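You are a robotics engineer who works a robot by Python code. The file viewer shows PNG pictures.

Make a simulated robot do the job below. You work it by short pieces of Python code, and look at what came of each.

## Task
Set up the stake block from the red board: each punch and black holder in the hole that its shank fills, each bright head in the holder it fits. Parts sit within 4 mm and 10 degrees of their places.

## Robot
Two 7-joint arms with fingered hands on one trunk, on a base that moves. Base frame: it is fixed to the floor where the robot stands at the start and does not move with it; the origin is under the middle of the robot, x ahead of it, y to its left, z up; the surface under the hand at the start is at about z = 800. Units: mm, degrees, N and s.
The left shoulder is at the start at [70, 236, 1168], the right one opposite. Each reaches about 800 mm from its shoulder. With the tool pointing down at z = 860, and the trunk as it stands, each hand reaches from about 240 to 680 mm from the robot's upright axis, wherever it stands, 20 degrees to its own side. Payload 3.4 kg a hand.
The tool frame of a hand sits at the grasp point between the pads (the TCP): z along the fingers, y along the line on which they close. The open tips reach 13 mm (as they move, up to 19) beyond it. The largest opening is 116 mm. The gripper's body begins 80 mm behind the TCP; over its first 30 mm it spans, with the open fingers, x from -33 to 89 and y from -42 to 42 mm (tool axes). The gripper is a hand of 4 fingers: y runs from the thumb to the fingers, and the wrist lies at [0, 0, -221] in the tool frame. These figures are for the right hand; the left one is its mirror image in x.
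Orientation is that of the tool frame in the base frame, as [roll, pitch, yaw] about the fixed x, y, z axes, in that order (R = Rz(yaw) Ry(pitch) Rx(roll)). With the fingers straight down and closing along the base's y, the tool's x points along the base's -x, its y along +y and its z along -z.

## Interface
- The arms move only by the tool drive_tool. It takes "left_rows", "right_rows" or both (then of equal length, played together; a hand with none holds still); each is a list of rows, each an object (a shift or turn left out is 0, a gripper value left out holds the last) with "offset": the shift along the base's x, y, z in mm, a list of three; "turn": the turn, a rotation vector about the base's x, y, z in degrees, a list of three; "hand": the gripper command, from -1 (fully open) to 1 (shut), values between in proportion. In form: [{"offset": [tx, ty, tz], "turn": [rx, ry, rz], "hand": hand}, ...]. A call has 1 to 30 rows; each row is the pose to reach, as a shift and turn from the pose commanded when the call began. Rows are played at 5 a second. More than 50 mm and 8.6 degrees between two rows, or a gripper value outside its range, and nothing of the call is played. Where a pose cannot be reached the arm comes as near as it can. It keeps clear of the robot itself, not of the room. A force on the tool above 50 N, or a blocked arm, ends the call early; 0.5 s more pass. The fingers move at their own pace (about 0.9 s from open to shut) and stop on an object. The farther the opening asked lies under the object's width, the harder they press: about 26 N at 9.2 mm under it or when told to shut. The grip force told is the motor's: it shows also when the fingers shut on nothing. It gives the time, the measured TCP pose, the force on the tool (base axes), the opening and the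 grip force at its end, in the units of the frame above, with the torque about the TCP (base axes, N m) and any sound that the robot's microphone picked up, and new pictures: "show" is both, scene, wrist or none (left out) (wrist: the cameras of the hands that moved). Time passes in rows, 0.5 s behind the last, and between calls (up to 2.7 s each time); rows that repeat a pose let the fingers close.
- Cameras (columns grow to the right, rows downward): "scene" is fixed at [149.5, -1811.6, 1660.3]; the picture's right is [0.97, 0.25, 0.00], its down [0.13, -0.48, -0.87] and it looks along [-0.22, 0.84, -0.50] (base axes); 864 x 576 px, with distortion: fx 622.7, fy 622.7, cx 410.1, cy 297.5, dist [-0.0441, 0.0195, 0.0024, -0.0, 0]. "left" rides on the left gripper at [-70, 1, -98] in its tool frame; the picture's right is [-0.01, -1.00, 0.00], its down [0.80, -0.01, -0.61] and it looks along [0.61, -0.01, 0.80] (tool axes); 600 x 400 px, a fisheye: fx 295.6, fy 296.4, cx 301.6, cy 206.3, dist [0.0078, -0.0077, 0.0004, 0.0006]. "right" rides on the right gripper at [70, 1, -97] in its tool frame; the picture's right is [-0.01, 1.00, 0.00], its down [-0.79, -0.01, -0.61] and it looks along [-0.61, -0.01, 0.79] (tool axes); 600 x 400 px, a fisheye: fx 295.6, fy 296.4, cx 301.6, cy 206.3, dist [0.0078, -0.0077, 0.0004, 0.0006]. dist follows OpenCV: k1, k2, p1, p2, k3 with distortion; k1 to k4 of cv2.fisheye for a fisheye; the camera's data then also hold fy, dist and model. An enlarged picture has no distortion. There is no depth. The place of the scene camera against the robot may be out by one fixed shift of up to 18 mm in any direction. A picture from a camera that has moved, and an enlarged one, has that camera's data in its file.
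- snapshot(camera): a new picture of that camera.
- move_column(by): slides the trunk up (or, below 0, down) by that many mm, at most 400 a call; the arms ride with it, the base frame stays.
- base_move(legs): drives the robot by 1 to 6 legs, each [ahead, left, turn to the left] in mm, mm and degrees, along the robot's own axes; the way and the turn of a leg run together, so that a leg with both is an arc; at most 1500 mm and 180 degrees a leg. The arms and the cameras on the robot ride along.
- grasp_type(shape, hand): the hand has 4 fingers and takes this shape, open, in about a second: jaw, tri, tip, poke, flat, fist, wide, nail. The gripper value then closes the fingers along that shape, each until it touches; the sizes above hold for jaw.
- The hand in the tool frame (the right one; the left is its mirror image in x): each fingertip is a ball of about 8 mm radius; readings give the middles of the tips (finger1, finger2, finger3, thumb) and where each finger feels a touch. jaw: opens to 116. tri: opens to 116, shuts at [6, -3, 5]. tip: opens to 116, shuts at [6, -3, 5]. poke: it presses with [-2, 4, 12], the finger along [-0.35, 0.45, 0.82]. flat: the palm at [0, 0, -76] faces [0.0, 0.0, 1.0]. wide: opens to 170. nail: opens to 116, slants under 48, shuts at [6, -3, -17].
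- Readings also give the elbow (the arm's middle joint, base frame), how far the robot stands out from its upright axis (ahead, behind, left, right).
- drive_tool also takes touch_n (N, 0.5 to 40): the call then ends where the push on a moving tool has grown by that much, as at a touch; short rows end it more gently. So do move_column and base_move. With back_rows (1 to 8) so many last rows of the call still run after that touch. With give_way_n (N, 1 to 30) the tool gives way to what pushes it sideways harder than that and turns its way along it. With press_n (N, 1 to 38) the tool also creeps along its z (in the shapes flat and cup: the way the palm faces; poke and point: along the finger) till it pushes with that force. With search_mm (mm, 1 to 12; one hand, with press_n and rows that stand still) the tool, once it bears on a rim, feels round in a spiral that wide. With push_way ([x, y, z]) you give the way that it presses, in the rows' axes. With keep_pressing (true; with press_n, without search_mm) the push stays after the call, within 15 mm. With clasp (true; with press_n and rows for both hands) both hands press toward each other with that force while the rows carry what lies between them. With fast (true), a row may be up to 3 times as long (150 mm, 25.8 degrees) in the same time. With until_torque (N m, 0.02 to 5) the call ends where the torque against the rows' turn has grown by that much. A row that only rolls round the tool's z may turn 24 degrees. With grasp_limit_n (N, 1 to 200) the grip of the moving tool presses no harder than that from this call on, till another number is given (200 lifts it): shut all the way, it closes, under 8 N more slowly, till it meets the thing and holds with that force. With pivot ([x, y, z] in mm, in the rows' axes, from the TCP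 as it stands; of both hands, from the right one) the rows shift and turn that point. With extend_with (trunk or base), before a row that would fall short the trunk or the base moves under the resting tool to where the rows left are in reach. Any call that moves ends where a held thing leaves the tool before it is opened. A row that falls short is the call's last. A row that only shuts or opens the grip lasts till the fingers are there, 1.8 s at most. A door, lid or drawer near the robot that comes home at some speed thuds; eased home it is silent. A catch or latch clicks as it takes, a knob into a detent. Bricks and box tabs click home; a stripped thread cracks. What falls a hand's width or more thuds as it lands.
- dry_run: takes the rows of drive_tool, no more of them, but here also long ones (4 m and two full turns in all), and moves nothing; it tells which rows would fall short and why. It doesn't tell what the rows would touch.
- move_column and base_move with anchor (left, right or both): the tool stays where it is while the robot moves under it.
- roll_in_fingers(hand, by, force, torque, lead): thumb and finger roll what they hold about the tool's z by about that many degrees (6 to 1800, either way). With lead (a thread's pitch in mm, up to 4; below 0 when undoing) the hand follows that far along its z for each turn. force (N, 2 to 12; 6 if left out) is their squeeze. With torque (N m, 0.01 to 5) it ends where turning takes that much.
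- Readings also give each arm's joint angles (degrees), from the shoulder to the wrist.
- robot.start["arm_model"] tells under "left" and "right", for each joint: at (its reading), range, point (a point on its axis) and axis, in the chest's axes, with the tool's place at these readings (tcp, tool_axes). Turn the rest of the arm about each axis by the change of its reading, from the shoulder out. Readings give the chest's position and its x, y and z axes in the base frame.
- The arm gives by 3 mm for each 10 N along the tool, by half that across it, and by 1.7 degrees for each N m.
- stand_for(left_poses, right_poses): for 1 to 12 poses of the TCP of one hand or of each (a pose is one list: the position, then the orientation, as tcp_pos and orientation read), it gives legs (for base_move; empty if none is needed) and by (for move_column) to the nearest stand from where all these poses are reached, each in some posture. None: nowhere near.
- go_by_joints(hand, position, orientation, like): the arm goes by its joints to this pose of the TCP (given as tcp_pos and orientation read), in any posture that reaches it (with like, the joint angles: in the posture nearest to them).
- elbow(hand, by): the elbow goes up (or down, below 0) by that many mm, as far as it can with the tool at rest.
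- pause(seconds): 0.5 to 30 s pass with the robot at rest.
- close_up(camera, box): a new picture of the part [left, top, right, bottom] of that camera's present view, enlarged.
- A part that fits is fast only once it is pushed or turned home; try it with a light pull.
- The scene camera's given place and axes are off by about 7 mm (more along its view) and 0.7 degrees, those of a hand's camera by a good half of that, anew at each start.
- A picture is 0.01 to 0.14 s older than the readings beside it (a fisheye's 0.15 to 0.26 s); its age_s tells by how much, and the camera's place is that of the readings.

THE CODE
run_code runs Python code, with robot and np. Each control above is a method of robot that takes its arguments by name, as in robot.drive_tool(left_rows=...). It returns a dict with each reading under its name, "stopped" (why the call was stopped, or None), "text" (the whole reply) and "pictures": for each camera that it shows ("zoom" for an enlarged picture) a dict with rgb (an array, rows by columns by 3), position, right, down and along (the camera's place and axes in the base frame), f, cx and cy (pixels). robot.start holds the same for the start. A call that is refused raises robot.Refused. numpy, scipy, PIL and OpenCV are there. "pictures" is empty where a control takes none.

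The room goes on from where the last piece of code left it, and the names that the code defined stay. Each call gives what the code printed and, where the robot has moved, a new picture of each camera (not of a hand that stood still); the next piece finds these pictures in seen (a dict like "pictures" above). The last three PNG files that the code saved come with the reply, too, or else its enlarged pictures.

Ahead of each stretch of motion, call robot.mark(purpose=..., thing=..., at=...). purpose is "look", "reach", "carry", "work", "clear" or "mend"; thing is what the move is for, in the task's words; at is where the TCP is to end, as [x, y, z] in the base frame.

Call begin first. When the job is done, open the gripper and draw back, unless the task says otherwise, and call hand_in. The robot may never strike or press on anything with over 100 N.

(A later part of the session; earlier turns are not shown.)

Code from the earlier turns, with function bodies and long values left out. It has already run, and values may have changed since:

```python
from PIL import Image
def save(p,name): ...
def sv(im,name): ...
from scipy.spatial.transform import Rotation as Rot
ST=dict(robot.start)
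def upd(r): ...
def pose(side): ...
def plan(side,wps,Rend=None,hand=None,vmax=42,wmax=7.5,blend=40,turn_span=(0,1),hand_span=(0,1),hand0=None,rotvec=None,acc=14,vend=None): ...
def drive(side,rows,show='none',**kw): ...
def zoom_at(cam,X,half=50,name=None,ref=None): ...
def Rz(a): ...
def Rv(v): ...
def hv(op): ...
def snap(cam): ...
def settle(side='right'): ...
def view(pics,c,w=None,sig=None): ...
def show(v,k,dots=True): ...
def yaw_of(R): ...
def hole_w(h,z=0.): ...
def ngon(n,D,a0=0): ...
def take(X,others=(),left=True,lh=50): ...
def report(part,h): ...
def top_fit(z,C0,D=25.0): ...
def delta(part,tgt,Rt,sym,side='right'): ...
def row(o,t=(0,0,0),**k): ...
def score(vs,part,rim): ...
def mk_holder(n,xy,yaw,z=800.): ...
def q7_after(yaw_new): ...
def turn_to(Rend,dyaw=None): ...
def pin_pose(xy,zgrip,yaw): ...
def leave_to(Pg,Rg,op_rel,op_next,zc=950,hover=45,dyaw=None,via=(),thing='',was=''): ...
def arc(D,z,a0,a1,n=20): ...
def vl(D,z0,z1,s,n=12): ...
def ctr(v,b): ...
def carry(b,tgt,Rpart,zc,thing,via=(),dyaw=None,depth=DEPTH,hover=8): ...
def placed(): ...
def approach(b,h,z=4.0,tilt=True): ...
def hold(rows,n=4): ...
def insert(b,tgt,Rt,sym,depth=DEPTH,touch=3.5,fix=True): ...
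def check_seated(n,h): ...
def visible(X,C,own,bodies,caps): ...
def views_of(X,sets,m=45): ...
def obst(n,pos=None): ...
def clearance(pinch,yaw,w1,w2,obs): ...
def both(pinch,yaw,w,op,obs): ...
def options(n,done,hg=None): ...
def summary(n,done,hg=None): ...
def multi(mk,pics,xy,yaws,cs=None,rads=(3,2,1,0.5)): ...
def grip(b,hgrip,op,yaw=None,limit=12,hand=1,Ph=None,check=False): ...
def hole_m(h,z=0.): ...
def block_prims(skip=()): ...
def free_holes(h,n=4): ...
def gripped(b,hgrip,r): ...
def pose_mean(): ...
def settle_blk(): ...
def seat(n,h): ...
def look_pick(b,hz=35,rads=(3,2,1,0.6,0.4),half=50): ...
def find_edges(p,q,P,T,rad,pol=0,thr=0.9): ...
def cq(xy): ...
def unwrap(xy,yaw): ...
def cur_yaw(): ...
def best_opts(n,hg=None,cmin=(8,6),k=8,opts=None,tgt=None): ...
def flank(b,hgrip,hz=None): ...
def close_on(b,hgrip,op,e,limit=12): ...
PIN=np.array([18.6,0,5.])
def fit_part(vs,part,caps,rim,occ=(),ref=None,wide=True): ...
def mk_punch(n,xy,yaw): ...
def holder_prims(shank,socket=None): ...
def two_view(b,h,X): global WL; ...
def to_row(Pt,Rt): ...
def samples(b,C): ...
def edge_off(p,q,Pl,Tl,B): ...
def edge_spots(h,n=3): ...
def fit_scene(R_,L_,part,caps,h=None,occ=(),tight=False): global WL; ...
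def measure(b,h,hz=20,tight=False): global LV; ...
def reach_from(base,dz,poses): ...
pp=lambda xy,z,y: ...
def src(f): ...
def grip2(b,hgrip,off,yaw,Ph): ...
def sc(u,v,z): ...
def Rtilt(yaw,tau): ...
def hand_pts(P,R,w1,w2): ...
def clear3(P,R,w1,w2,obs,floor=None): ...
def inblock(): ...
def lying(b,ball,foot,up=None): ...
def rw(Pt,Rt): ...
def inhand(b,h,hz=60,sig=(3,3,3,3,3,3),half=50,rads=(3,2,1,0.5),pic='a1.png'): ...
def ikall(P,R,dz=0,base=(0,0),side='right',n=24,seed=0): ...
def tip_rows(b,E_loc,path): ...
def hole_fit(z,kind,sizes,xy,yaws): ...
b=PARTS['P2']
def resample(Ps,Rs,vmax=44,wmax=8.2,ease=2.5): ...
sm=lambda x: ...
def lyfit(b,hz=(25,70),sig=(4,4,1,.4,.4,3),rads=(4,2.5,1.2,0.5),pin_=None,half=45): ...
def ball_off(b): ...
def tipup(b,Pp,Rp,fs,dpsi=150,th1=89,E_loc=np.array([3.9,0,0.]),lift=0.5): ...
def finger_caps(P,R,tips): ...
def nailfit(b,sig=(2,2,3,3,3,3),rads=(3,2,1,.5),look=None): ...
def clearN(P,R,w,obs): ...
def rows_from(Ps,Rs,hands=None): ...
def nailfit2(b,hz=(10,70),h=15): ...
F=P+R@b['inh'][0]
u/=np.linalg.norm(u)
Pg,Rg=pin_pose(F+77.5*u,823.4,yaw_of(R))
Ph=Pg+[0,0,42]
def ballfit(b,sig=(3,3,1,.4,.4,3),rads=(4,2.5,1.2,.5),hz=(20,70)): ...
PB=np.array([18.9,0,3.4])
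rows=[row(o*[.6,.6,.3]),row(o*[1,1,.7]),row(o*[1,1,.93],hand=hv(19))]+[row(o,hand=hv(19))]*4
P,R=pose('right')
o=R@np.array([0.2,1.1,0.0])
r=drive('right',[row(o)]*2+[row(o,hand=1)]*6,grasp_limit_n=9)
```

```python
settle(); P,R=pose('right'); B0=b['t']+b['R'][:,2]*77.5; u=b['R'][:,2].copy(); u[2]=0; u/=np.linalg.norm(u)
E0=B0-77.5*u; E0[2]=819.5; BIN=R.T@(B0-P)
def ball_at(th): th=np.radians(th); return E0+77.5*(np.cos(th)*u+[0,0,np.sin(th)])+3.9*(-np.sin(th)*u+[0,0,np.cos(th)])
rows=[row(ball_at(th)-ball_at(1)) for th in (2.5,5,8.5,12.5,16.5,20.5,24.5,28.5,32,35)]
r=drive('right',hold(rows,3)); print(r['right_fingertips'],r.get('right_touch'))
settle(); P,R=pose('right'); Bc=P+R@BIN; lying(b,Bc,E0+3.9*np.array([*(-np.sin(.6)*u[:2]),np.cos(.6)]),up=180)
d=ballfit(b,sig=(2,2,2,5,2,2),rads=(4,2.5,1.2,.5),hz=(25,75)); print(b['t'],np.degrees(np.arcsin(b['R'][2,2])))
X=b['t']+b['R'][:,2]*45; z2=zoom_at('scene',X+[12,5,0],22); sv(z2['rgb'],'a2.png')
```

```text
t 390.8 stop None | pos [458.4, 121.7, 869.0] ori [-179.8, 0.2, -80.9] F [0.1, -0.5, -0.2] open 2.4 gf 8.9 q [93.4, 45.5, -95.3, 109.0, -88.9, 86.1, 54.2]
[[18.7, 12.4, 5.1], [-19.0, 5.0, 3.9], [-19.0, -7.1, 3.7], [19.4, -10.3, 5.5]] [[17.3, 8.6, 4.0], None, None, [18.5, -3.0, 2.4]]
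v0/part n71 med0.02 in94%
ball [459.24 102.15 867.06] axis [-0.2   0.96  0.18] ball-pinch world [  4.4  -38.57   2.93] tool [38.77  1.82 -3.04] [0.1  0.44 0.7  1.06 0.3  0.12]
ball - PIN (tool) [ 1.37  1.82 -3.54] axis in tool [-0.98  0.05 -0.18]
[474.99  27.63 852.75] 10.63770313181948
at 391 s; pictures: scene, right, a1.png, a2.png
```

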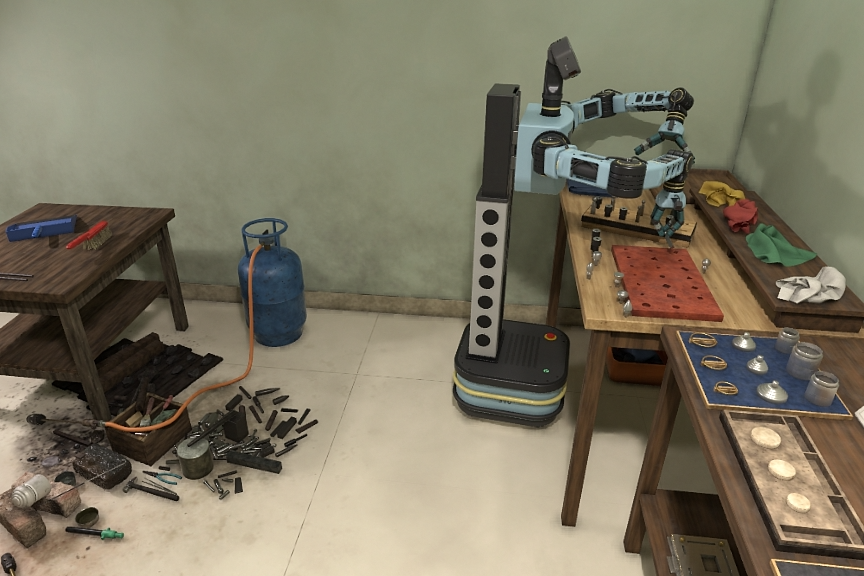

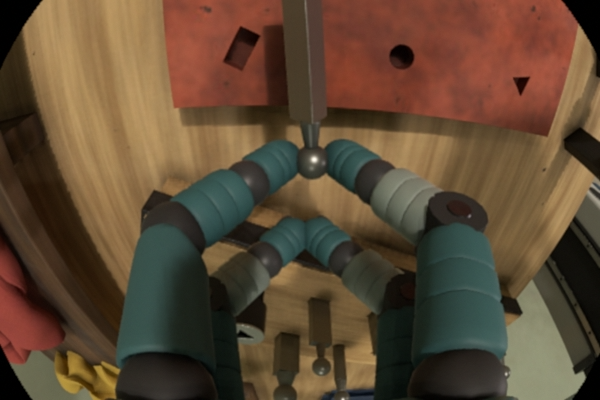

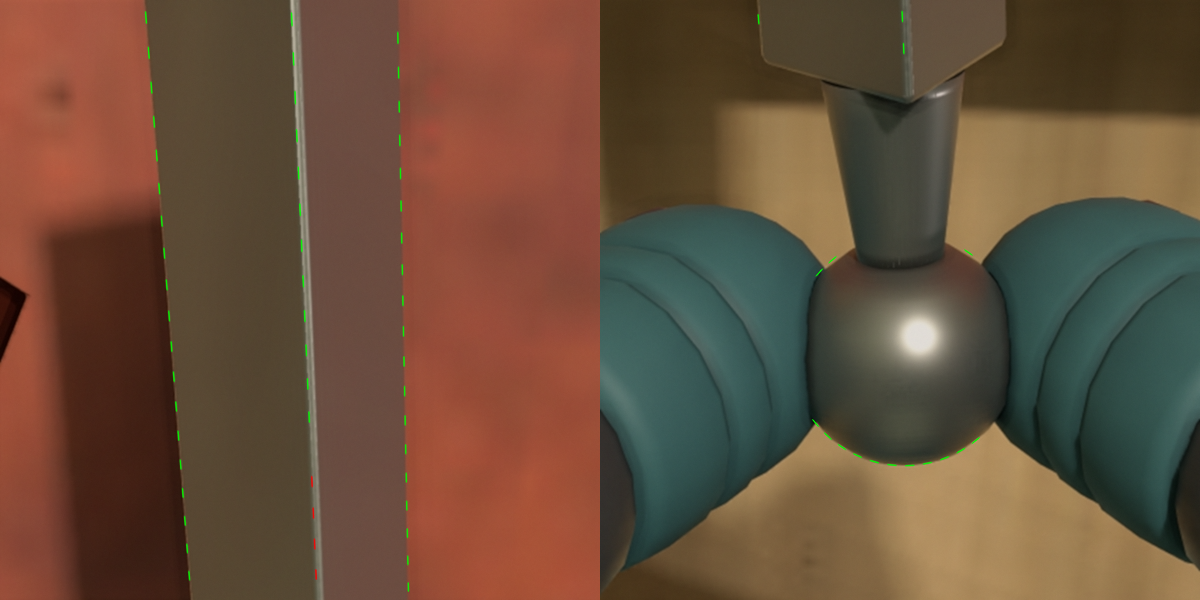

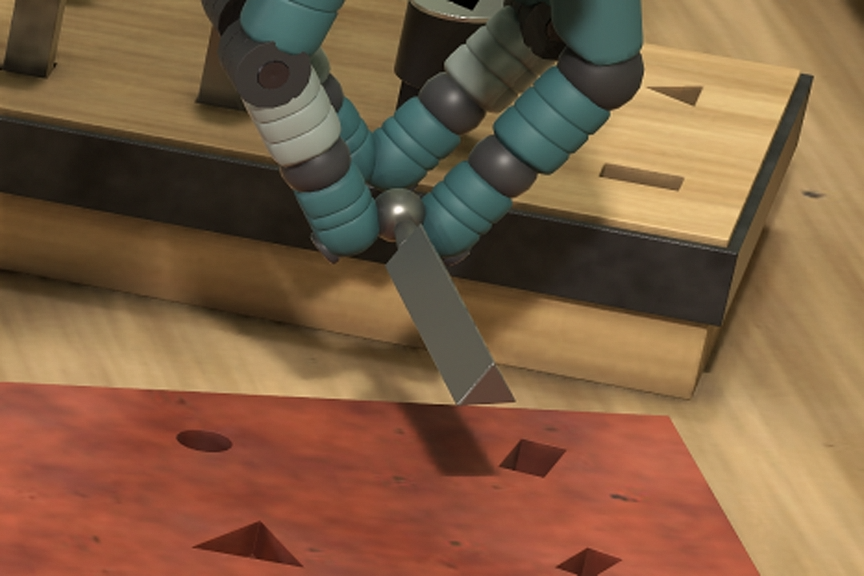

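```python
settle(); P,R=pose('right'); Bc=P+R@np.array([19.9,1.8,2.3]); t=R@np.array([0,9.5,0.]); print((Rv(t)@b['R'])[:,2])
Bt=np.r_[B0[:2],824.2]; rows=[]
for f in (.1,.28,.5,.72,.88,.96,1): rows.append(row(Bc+(Bt-Bc)*[min(1,f*1.2),min(1,f*1.2),f]+Rv(t*min(1,f*1.3))@(P-Bc)-P,t*min(1,f*1.3)))
r=drive('right',hold(rows,2)); r=upd(robot.drive_tool(right_rows=[row([0,0,0],hand=hv(19))]))
r=drive('right',[row([0,0,1.2])]*3)
lying(b,np.r_[B0[:2],823.6],np.r_[E0[:2],823.6],up=180); d=ballfit(b,sig=(3,3,1.5,.4,.4,3),rads=(3,2,1,.5),hz=(45,75)); print(r['right_fingertips'],r.get('right_touch'))
```

```text
[-0.2   0.98  0.02]
t 392.7 stop None | pos [455.8, 137.7, 824.0] ori [-179.7, -9.3, -80.9] F [0.6, -0.2, -0.4] open 2.4 gf 8.9 q [91.0, 35.7, -100.8, 106.1, -97.0, 88.0, 62.0]
t 394.7 stop None | pos [455.3, 139.6, 826.4] ori [-179.7, -9.3, -80.9] F [-0.4, -0.5, -0.5] open 18.0 gf 0.1 q [91.1, 35.7, -100.7, 106.2, -96.9, 88.1, 61.9]
v0/part n97 med0.03 in100%
ball [456.39 118.94 824.64] axis [-0.21  0.98 -0.  ] ball-pinch world [  4.15 -36.34   5.81] tool [36.99  1.79  0.27] [0.04 0.12 0.31 0.36 0.19 0.06]
ball - PIN (tool) [-0.41  1.79 -0.23] axis in tool [-0.99  0.05 -0.16]
[[19.0, 18.6, 5.1], [-18.9, 18.3, 4.5], [-19.2, -17.3, 5.4], [18.8, -18.2, 5.1]] None
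at 395 s; pictures: scene, right, a1.png
```

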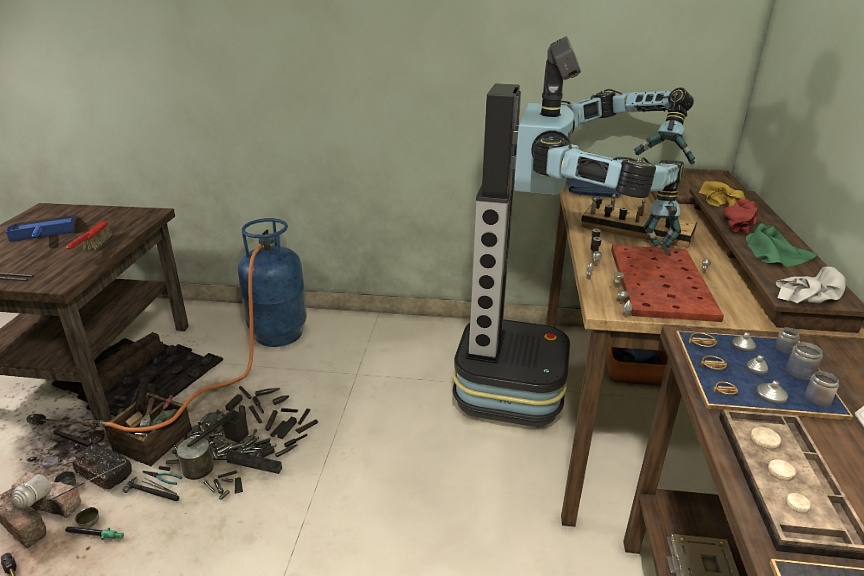

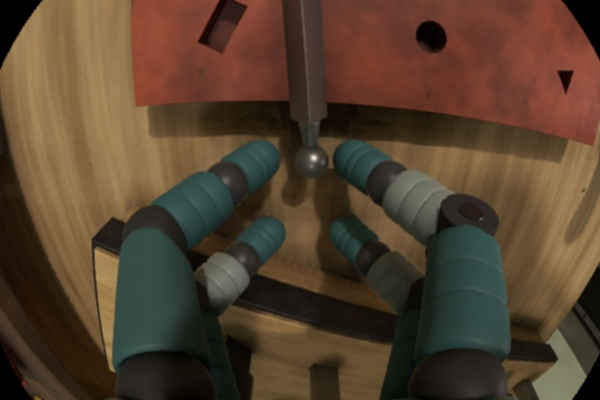

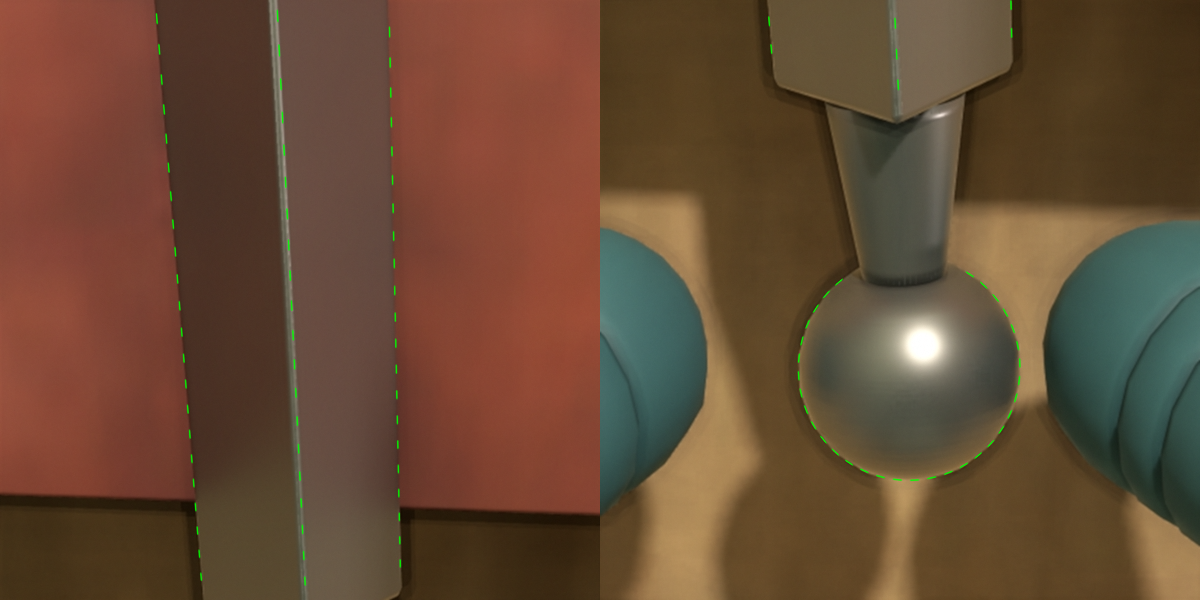

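```python
P,R=pose('right'); o=R@np.array([-0.8,0.8,-0.7])
r=drive('right',[row(o)]*4); d=ballfit(b,sig=(2,2,1,.4,.4,2),rads=(2,1,.5),hz=(45,75))
P,R=pose('right'); e=R.T@(b['t']+b['R'][:,2]*77.5-P)-np.array([18.9,1.0,5.3]); print(e); e[1]=0
o=R@e if np.linalg.norm(e)>0.4 else np.zeros(3)
r=drive('right',([row(o)]*2 if o.any() else [])+[row(o,hand=1)]*(5 if o.any() else 2),grasp_limit_n=9); d=ballfit(b,sig=(2,2,1,1,.4,2),rads=(1.5,.8,.5),hz=(45,75)); print(r['right_fingertips'],r.get('right_touch'))
```

```text
t 395.6 stop None | pos [456.0, 139.1, 827.7] ori [-179.7, -9.3, -80.9] F [0.0, 0.0, 0.4] open 18.0 gf 0.1 q [91.1, 35.7, -100.7, 106.4, -96.8, 88.2, 62.2]
v0/part n97 med0.03 in100%
ball [455.88 119.85 824.29] axis [-0.21  0.98 -0.  ] ball-pinch world [  5.29 -37.36   4.69] tool [37.99  0.79  1.53] [0.04 0.12 0.3  0.36 0.19 0.06]
ball - PIN (tool) [0.59 0.79 1.03] axis in tool [-0.99  0.05 -0.16]
[ 0.29 -0.21  0.73]
t 397.5 stop None | pos [455.3, 139.5, 825.7] ori [-179.7, -9.3, -80.9] F [-0.2, -0.1, -0.5] open 4.0 gf 9.4 q [91.0, 35.7, -100.7, 106.4, -96.9, 88.1, 62.1]
v0/part n74 med0.02 in99%
ball [456.02 121.05 823.72] axis [-0.22  0.97  0.  ] ball-pinch world [  4.72 -36.74   6.01] tool [37.51  1.24  0.12] [0.08 0.21 0.49 0.72 0.22 0.11]
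ball - PIN (tool) [ 0.11  1.24 -0.38] axis in tool [-0.98  0.06 -0.17]
[[18.8, 12.7, 4.5], [-18.3, 6.3, 4.4], [-20.0, -5.6, 4.1], [19.2, -9.7, 3.6]] [[17.9, 8.0, 5.0], None, None, [18.2, -5.6, 5.0]]
at 398 s; pictures: scene, right, a1.png
```

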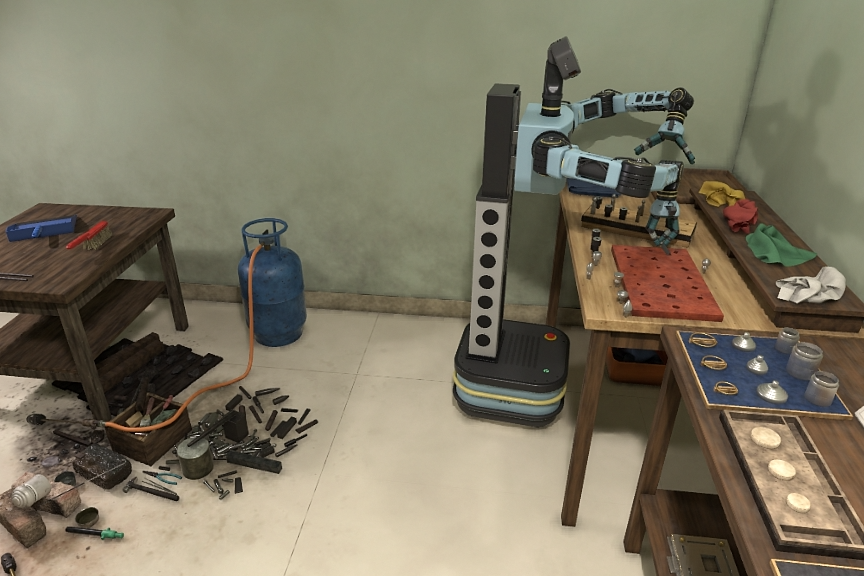

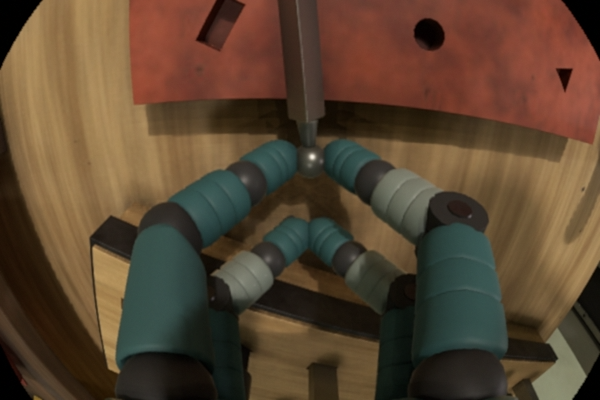

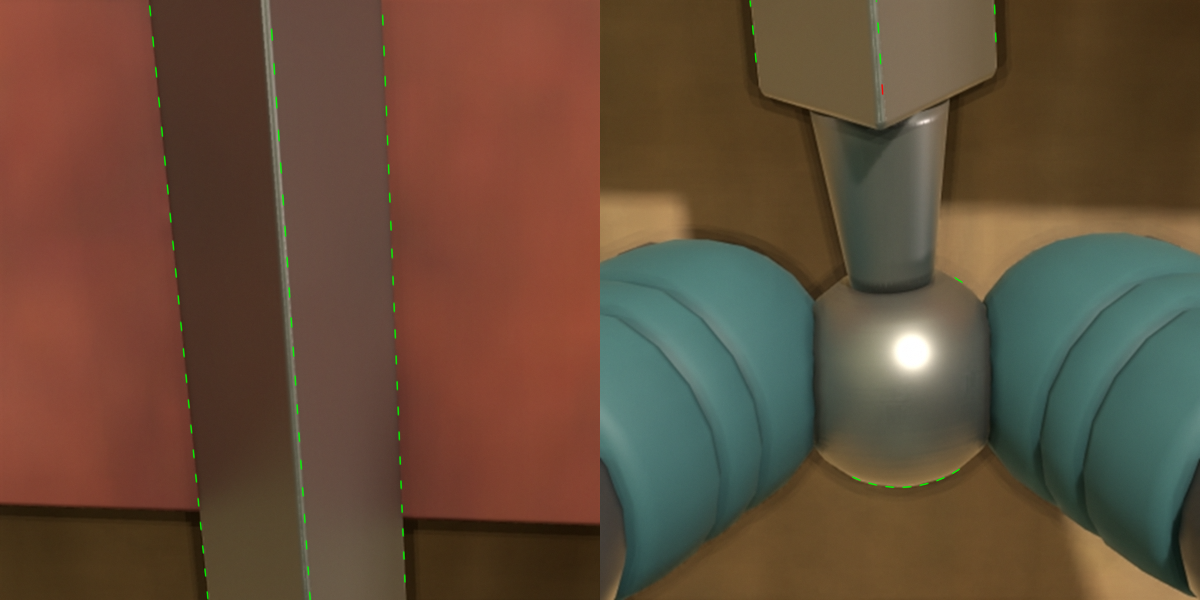

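```python
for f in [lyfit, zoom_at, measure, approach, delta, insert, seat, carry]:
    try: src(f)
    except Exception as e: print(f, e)
p=settle('right'); P,R=pose('right'); print(P,R)
save(p['rgb'],'r.png') if False else None
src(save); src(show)
```

```text
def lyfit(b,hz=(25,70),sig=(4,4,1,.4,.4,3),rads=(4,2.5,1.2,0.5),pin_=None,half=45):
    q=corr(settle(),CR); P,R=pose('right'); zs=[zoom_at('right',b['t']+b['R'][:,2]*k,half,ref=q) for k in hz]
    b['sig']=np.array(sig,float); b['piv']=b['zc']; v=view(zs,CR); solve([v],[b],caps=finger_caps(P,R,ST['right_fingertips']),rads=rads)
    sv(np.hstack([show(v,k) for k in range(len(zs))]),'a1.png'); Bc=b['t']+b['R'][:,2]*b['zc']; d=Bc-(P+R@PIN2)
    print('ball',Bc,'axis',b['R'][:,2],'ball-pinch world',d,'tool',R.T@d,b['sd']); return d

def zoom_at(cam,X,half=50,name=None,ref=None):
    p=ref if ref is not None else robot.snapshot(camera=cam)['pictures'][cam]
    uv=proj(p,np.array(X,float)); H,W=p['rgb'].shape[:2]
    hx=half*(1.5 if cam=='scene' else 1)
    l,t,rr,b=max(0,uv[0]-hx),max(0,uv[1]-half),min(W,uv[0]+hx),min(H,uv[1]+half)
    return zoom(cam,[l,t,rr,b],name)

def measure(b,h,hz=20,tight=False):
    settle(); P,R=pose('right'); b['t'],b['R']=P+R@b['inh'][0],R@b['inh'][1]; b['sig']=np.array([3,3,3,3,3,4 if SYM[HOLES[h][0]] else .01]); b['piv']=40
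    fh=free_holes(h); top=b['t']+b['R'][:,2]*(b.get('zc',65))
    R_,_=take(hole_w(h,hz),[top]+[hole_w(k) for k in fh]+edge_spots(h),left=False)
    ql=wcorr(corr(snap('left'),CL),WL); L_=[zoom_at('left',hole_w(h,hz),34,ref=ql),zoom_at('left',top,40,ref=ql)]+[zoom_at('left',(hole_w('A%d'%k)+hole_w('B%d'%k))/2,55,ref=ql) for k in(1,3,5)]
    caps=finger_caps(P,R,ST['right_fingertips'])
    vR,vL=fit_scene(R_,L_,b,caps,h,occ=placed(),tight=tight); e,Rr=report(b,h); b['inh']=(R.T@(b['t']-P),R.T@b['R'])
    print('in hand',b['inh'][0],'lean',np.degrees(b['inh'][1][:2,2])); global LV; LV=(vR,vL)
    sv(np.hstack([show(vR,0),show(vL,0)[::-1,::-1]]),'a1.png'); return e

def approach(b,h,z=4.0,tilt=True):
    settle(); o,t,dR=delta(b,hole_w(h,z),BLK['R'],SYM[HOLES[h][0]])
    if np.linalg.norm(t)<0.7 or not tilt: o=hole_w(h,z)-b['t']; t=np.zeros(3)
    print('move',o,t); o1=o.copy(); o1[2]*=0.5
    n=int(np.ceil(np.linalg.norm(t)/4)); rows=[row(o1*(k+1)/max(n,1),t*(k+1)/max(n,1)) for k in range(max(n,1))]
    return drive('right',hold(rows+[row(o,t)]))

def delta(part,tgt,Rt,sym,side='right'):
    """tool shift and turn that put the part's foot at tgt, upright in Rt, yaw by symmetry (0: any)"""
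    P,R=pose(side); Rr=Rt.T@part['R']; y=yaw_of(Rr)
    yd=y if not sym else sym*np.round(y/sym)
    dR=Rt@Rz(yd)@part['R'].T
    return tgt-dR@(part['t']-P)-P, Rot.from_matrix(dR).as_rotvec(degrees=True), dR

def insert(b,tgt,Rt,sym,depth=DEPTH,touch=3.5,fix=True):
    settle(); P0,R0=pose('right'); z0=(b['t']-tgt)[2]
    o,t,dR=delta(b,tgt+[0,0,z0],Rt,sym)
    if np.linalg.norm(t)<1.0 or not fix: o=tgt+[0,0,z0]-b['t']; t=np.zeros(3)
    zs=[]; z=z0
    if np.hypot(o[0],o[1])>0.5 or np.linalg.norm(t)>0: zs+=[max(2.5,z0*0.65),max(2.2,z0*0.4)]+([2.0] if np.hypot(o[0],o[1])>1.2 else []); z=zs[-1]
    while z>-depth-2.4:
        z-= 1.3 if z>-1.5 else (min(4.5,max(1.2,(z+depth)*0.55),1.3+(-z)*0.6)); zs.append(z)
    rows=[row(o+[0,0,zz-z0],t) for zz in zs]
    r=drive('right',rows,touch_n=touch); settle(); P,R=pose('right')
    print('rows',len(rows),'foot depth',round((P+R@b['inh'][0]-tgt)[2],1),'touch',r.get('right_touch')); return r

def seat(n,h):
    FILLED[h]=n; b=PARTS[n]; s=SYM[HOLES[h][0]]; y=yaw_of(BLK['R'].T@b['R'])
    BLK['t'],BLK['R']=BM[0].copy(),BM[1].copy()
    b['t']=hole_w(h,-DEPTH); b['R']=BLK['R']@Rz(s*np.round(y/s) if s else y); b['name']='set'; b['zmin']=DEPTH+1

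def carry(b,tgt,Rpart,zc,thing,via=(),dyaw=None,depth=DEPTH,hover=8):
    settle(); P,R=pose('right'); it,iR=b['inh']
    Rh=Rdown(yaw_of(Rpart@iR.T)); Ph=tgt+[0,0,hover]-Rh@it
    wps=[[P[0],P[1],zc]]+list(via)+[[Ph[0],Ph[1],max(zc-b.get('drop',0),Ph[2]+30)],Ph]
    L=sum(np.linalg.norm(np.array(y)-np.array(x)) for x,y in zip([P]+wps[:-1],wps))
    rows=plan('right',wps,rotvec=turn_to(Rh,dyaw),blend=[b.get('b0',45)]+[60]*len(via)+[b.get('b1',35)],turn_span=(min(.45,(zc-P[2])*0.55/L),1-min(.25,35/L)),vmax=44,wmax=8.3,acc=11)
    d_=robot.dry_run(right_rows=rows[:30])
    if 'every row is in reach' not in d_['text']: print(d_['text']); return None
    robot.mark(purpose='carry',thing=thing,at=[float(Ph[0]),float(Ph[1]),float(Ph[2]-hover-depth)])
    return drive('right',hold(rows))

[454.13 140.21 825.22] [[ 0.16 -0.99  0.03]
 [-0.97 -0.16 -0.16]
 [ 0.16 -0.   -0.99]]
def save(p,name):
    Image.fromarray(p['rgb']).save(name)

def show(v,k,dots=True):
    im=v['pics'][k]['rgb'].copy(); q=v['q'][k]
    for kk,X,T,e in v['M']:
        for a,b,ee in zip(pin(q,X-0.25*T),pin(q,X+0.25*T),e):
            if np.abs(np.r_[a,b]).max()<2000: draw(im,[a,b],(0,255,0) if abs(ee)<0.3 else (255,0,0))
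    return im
at 398 s; pictures: none, as the robot has not moved
```

```python
p=snap('right'); Image.fromarray(p['rgb']).resize((1200,800)).save('r.png')
q=snap('scene'); z=zoom_at('scene',[450,150,850],70,ref=q); Image.fromarray(z['rgb']).save('s.png')
l=snap('left'); Image.fromarray(l['rgb']).resize((1200,800)).save('l.png')
print(ST['right_fingertips'], ST.get('right_opening'), ST.get('right_grip_force'))
```

```text
[[18.8, 12.7, 4.5], [-18.3, 6.3, 4.4], [-20.0, -5.6, 4.1], [19.2, -9.7, 3.6]] 4.0 None
at 398 s; pictures: r.png, s.png, l.png
```

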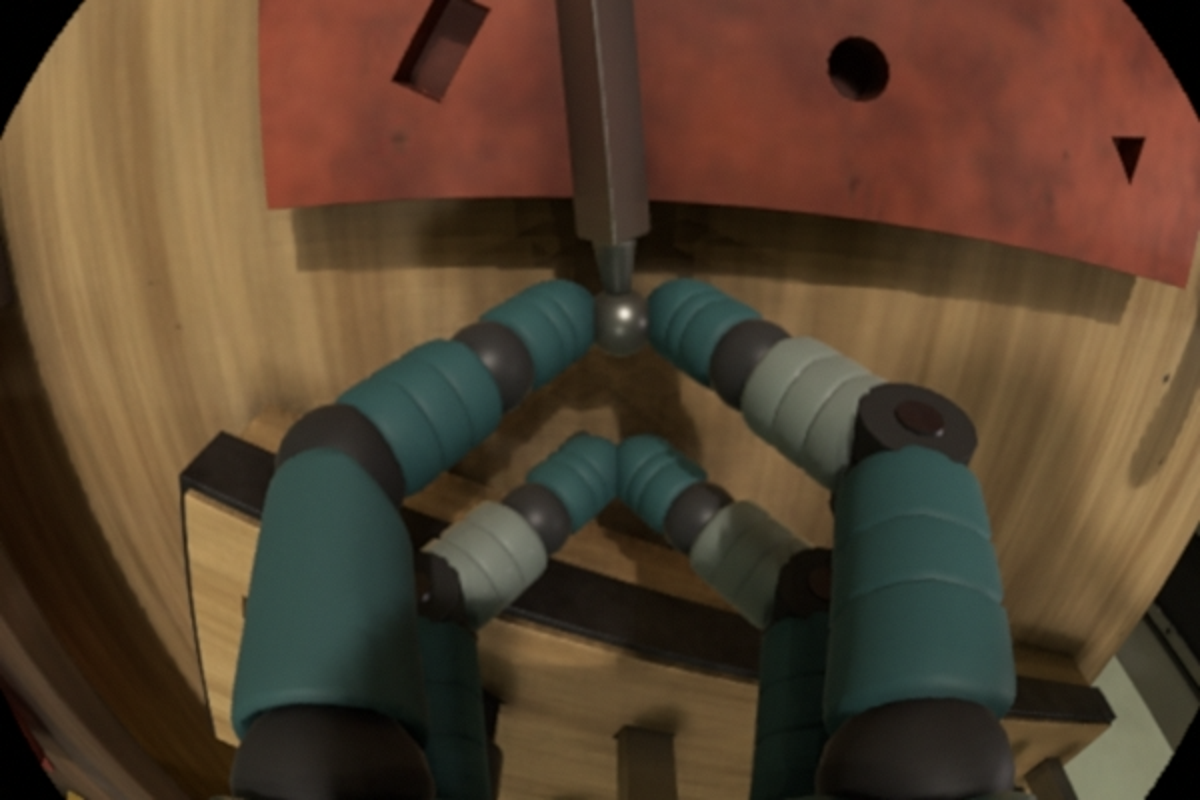

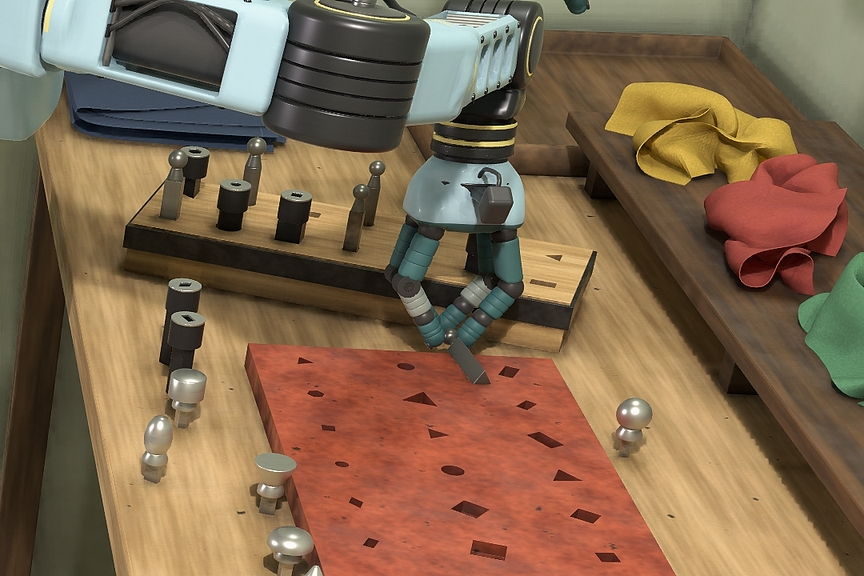

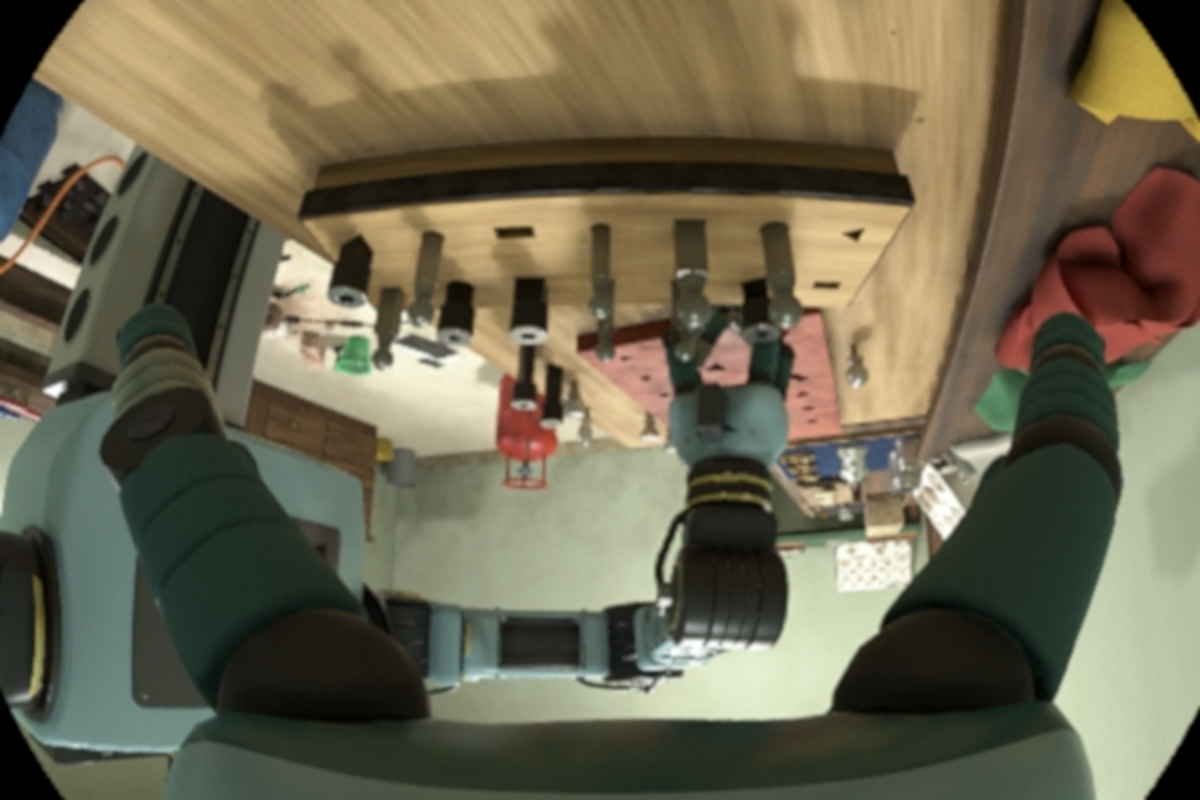

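```python
d=ballfit(b)
P,R=pose('right')
B0=b['t']+b['R'][:,2]*b['zc']; u=b['R'][:,2].copy(); u[2]=0; u/=np.linalg.norm(u)
E0=B0-77.5*u-[0,0,3.9]; BIN=R.T@(B0-P); print(B0,E0,u,BIN,ball_at(0))
ths=[1,2.5,4.5,7,9.5,12,14,15]
Ps=[ball_at(t)-R@BIN for t in ths]
rows=hold(rows_from(Ps,[R]*len(Ps)),2)
print(robot.dry_run(right_rows=rows)['text'][:200])
robot.mark(purpose='mend',thing='triangular punch',at=[float(x) for x in Ps[-1]])
r=drive('right',rows)
settle(); P,R=pose('right')
p=snap('right'); Image.fromarray(p['rgb']).resize((1200,800)).save('r.png')
q=snap('scene'); z=zoom_at('scene',[460,90,840],40,ref=q); Image.fromarray(z['rgb']).save('s.png')
```

```text
v0/part n72 med0.03 in94%
ball [456.06 121.11 823.6 ] axis [-0.23  0.97  0.  ] ball-pinch world [  4.77 -36.69   5.89] tool [37.44  1.19  0.23] [0.07 0.18 0.41 0.36 0.22 0.08]
ball - PIN (tool) [ 0.04  1.19 -0.27] axis in tool [-0.98  0.07 -0.17]
[456.06 121.11 823.6 ] [473.53  45.6  819.7 ] [-0.23  0.97  0.  ] [18.64  1.19  4.73] [456.06 121.11 823.6 ]
every row is in reach
right fingertips at the last pose, as now bent (base frame): [[446.0, 114.0, 844.0], [447.0, 153.0, 838.0], [458.0, 154.0, 838.0], [469.0, 118.0, 845.0]]
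t 399.6 stop None | pos [457.2, 137.4, 846.7] ori [-179.7, -9.3, -80.9] F [0.7, -1.0, -0.5] open 3.9 gf 9.1 q [92.8, 36.7, -99.2, 107.0, -95.0, 90.1, 61.4]
at 400 s; pictures: scene, right, a1.png, r.png, s.png
```

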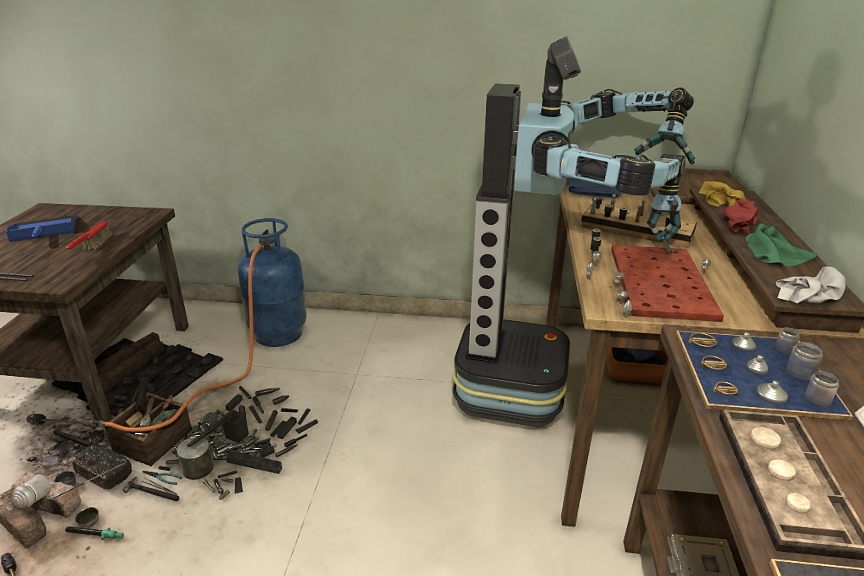

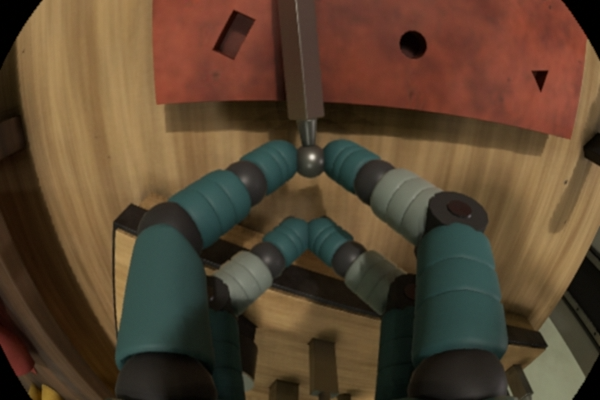

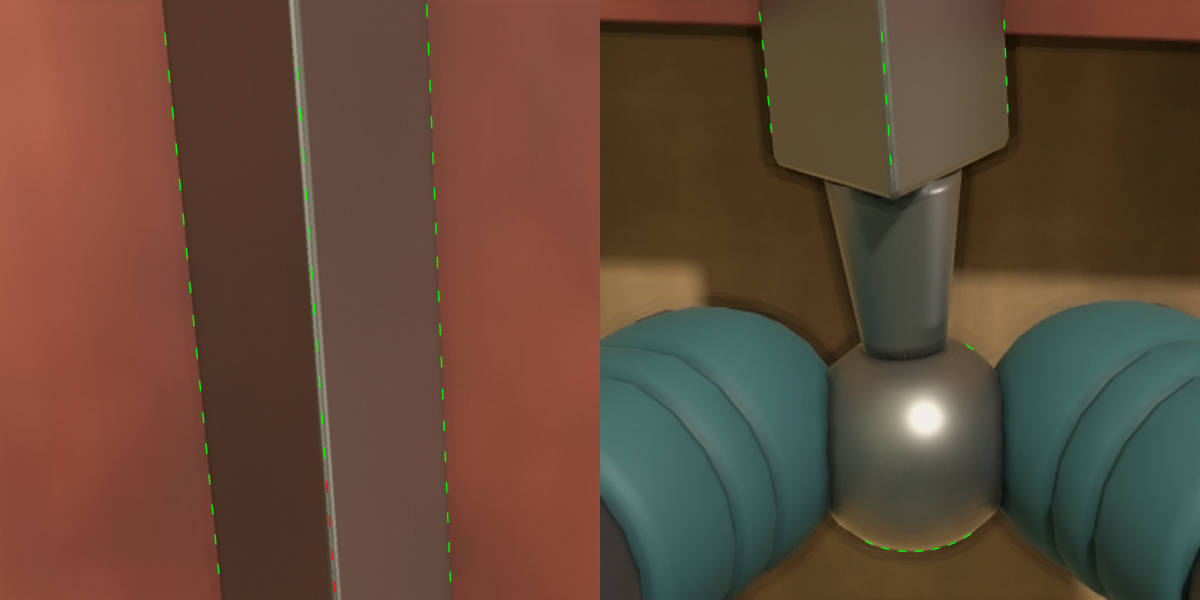

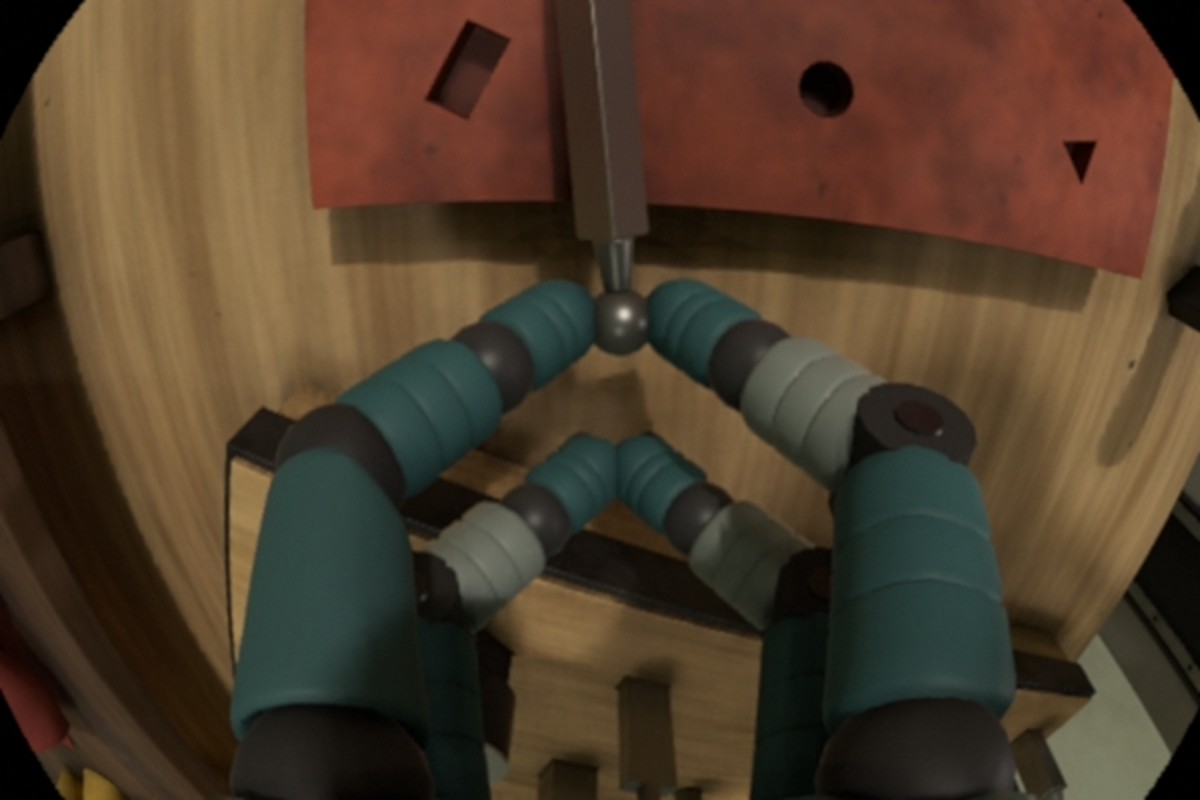

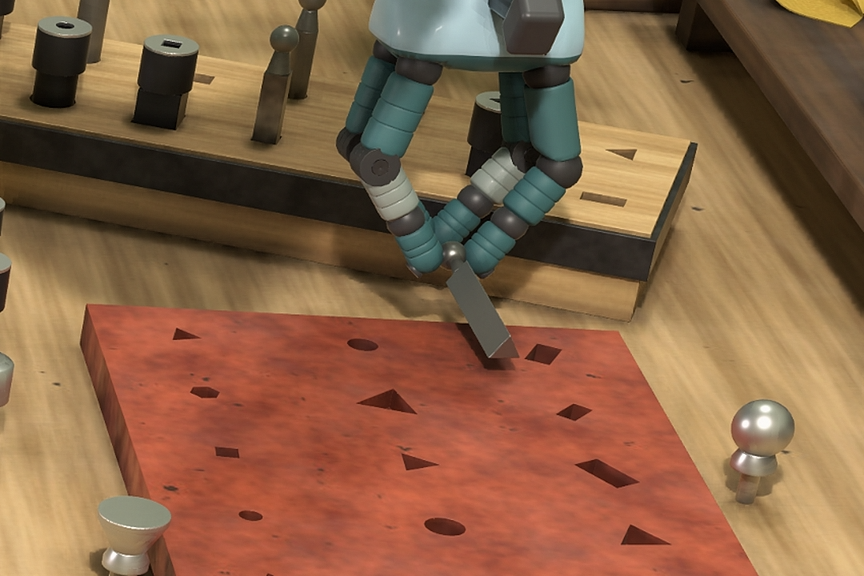

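```python
def set_guess(th):
    P,R=pose('right'); Bc=P+R@BIN
    ax=np.cos(np.radians(th))*u+np.array([0,0,np.sin(np.radians(th))])
    Rr=Rot.align_vectors([ax],[b['R'][:,2]])[0].as_matrix()
    b['R']=Rr@b['R']; b['t']=Bc-b['R'][:,2]*b['zc']
set_guess(8)
d=ballfit(b,sig=(2,2,2,6,6,3),hz=(35,70)); print('elev',np.degrees(np.arcsin(b['R'][2,2])),'foot',b['t'])
```

```text
v0/part n90 med0.02 in92%
ball [457.8  117.48 842.63] axis [-0.23  0.96  0.13] ball-pinch world [  4.79 -36.58   5.71] tool [37.31  1.17  0.43] [0.1  0.32 0.78 1.1  0.32 0.08]
ball - PIN (tool) [-0.09  1.17 -0.07] axis in tool [-0.95  0.07 -0.29]
elev 7.448689852320223 foot [475.71  42.75 832.58]
at 400 s; pictures: a1.png
```

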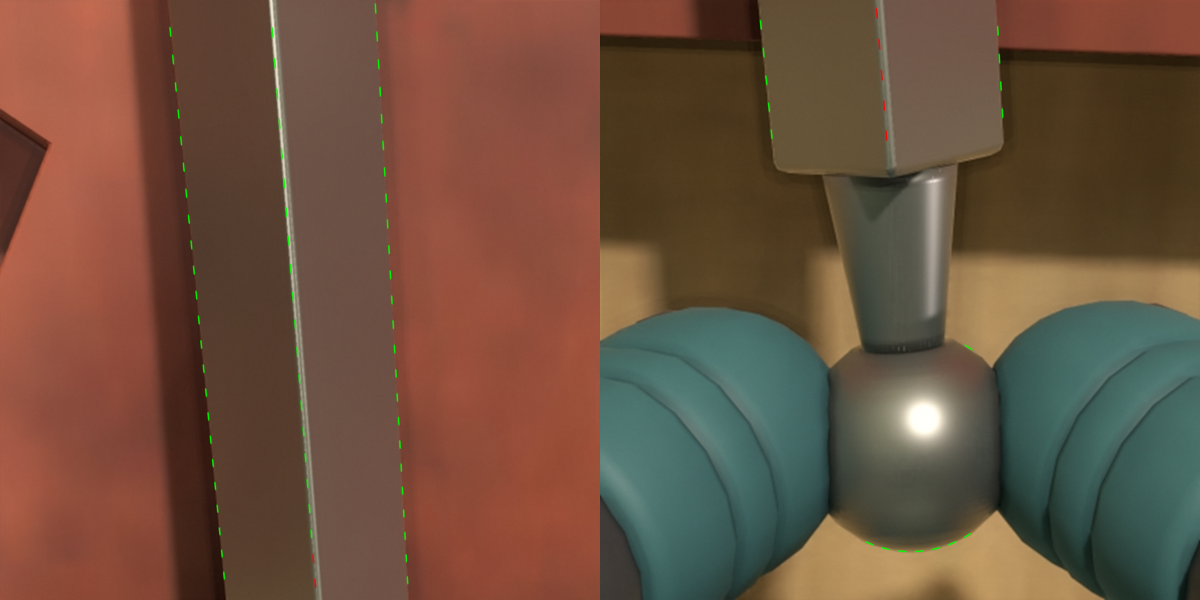

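```python
P,R=pose('right')
rows=[row([0,0,0],hand=1.0) for _ in range(4)]
r=drive('right',rows,grasp_limit_n=5)
print(ST['right_fingertips'])
set_guess(10)
d=ballfit(b,sig=(2,2,2,6,6,3),hz=(35,70)); print('elev',np.degrees(np.arcsin(b['R'][2,2])),'foot',b['t'])
```

```text
t 400.7 stop None | pos [457.3, 137.4, 846.7] ori [-179.7, -9.3, -80.9] F [-0.3, 0.2, -0.6] open 3.9 gf 4.8 q [92.8, 36.7, -99.2, 107.0, -95.0, 90.1, 61.4]
[[18.8, 12.7, 4.5], [-18.7, 5.6, 4.2], [-19.4, -6.6, 4.1], [18.8, -11.2, 4.7]]
v0/part n90 med0.01 in99%
ball [458.37 117.33 842.68] axis [-0.22  0.96  0.17] ball-pinch world [  5.23 -36.72   5.77] tool [37.53  0.75  0.42] [0.09 0.32 0.78 1.13 0.3  0.09]
ball - PIN (tool) [ 0.13  0.75 -0.08] axis in tool [-0.94  0.06 -0.33]
elev 9.839275503426805 foot [475.19  42.84 829.43]
at 401 s; pictures: scene, a1.png
```

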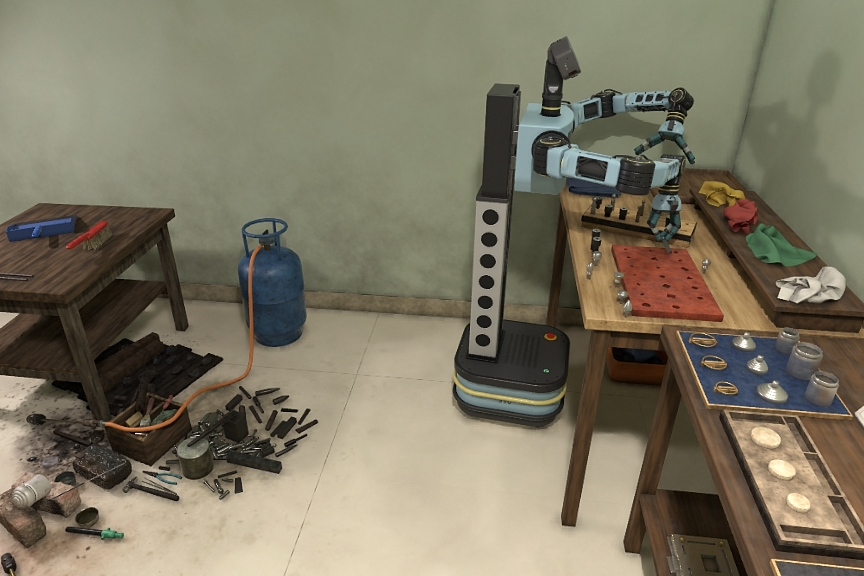

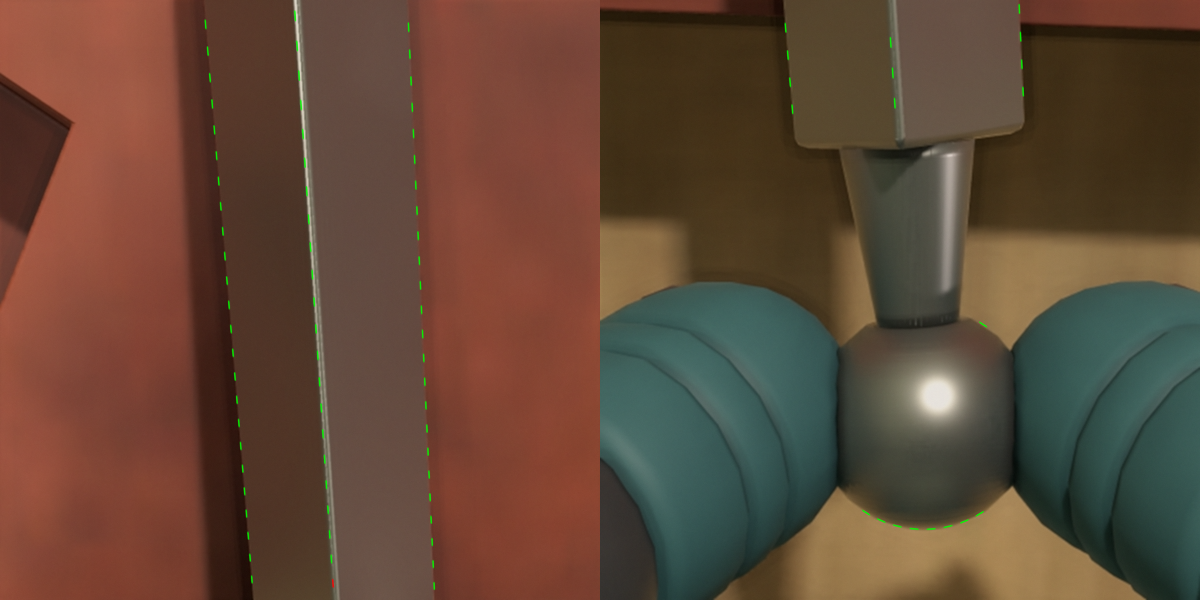

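```python
rows=[row([0,0,0],hand=1.0) for _ in range(4)]
r=drive('right',rows,grasp_limit_n=2.5)
print(ST['right_fingertips'])
set_guess(13)
d=ballfit(b,sig=(2,2,2,6,6,3),hz=(35,70)); print('elev',np.degrees(np.arcsin(b['R'][2,2])),'foot',b['t'])
```

```text
t 401.6 stop None | pos [457.3, 137.4, 846.7] ori [-179.7, -9.3, -80.9] F [0.6, -0.3, -0.3] open 3.2 gf 2.6 q [92.8, 36.7, -99.2, 107.0, -95.0, 90.1, 61.4]
[[18.8, 12.7, 4.5], [-19.1, 8.0, 3.9], [-19.4, -6.6, 4.1], [18.8, -11.2, 4.7]]
v0/part n97 med0.02 in95%
ball [458.59 117.94 842.34] axis [-0.21  0.95  0.25] ball-pinch world [  5.44 -36.16   5.37] tool [36.94  0.46  0.75] [0.08 0.25 0.63 0.93 0.28 0.08]
ball - PIN (tool) [-0.46  0.46  0.25] axis in tool [-0.91  0.06 -0.4 ]
elev 14.24831492102003 foot [475.25  44.7  823.26]
at 402 s; pictures: scene, a1.png
```

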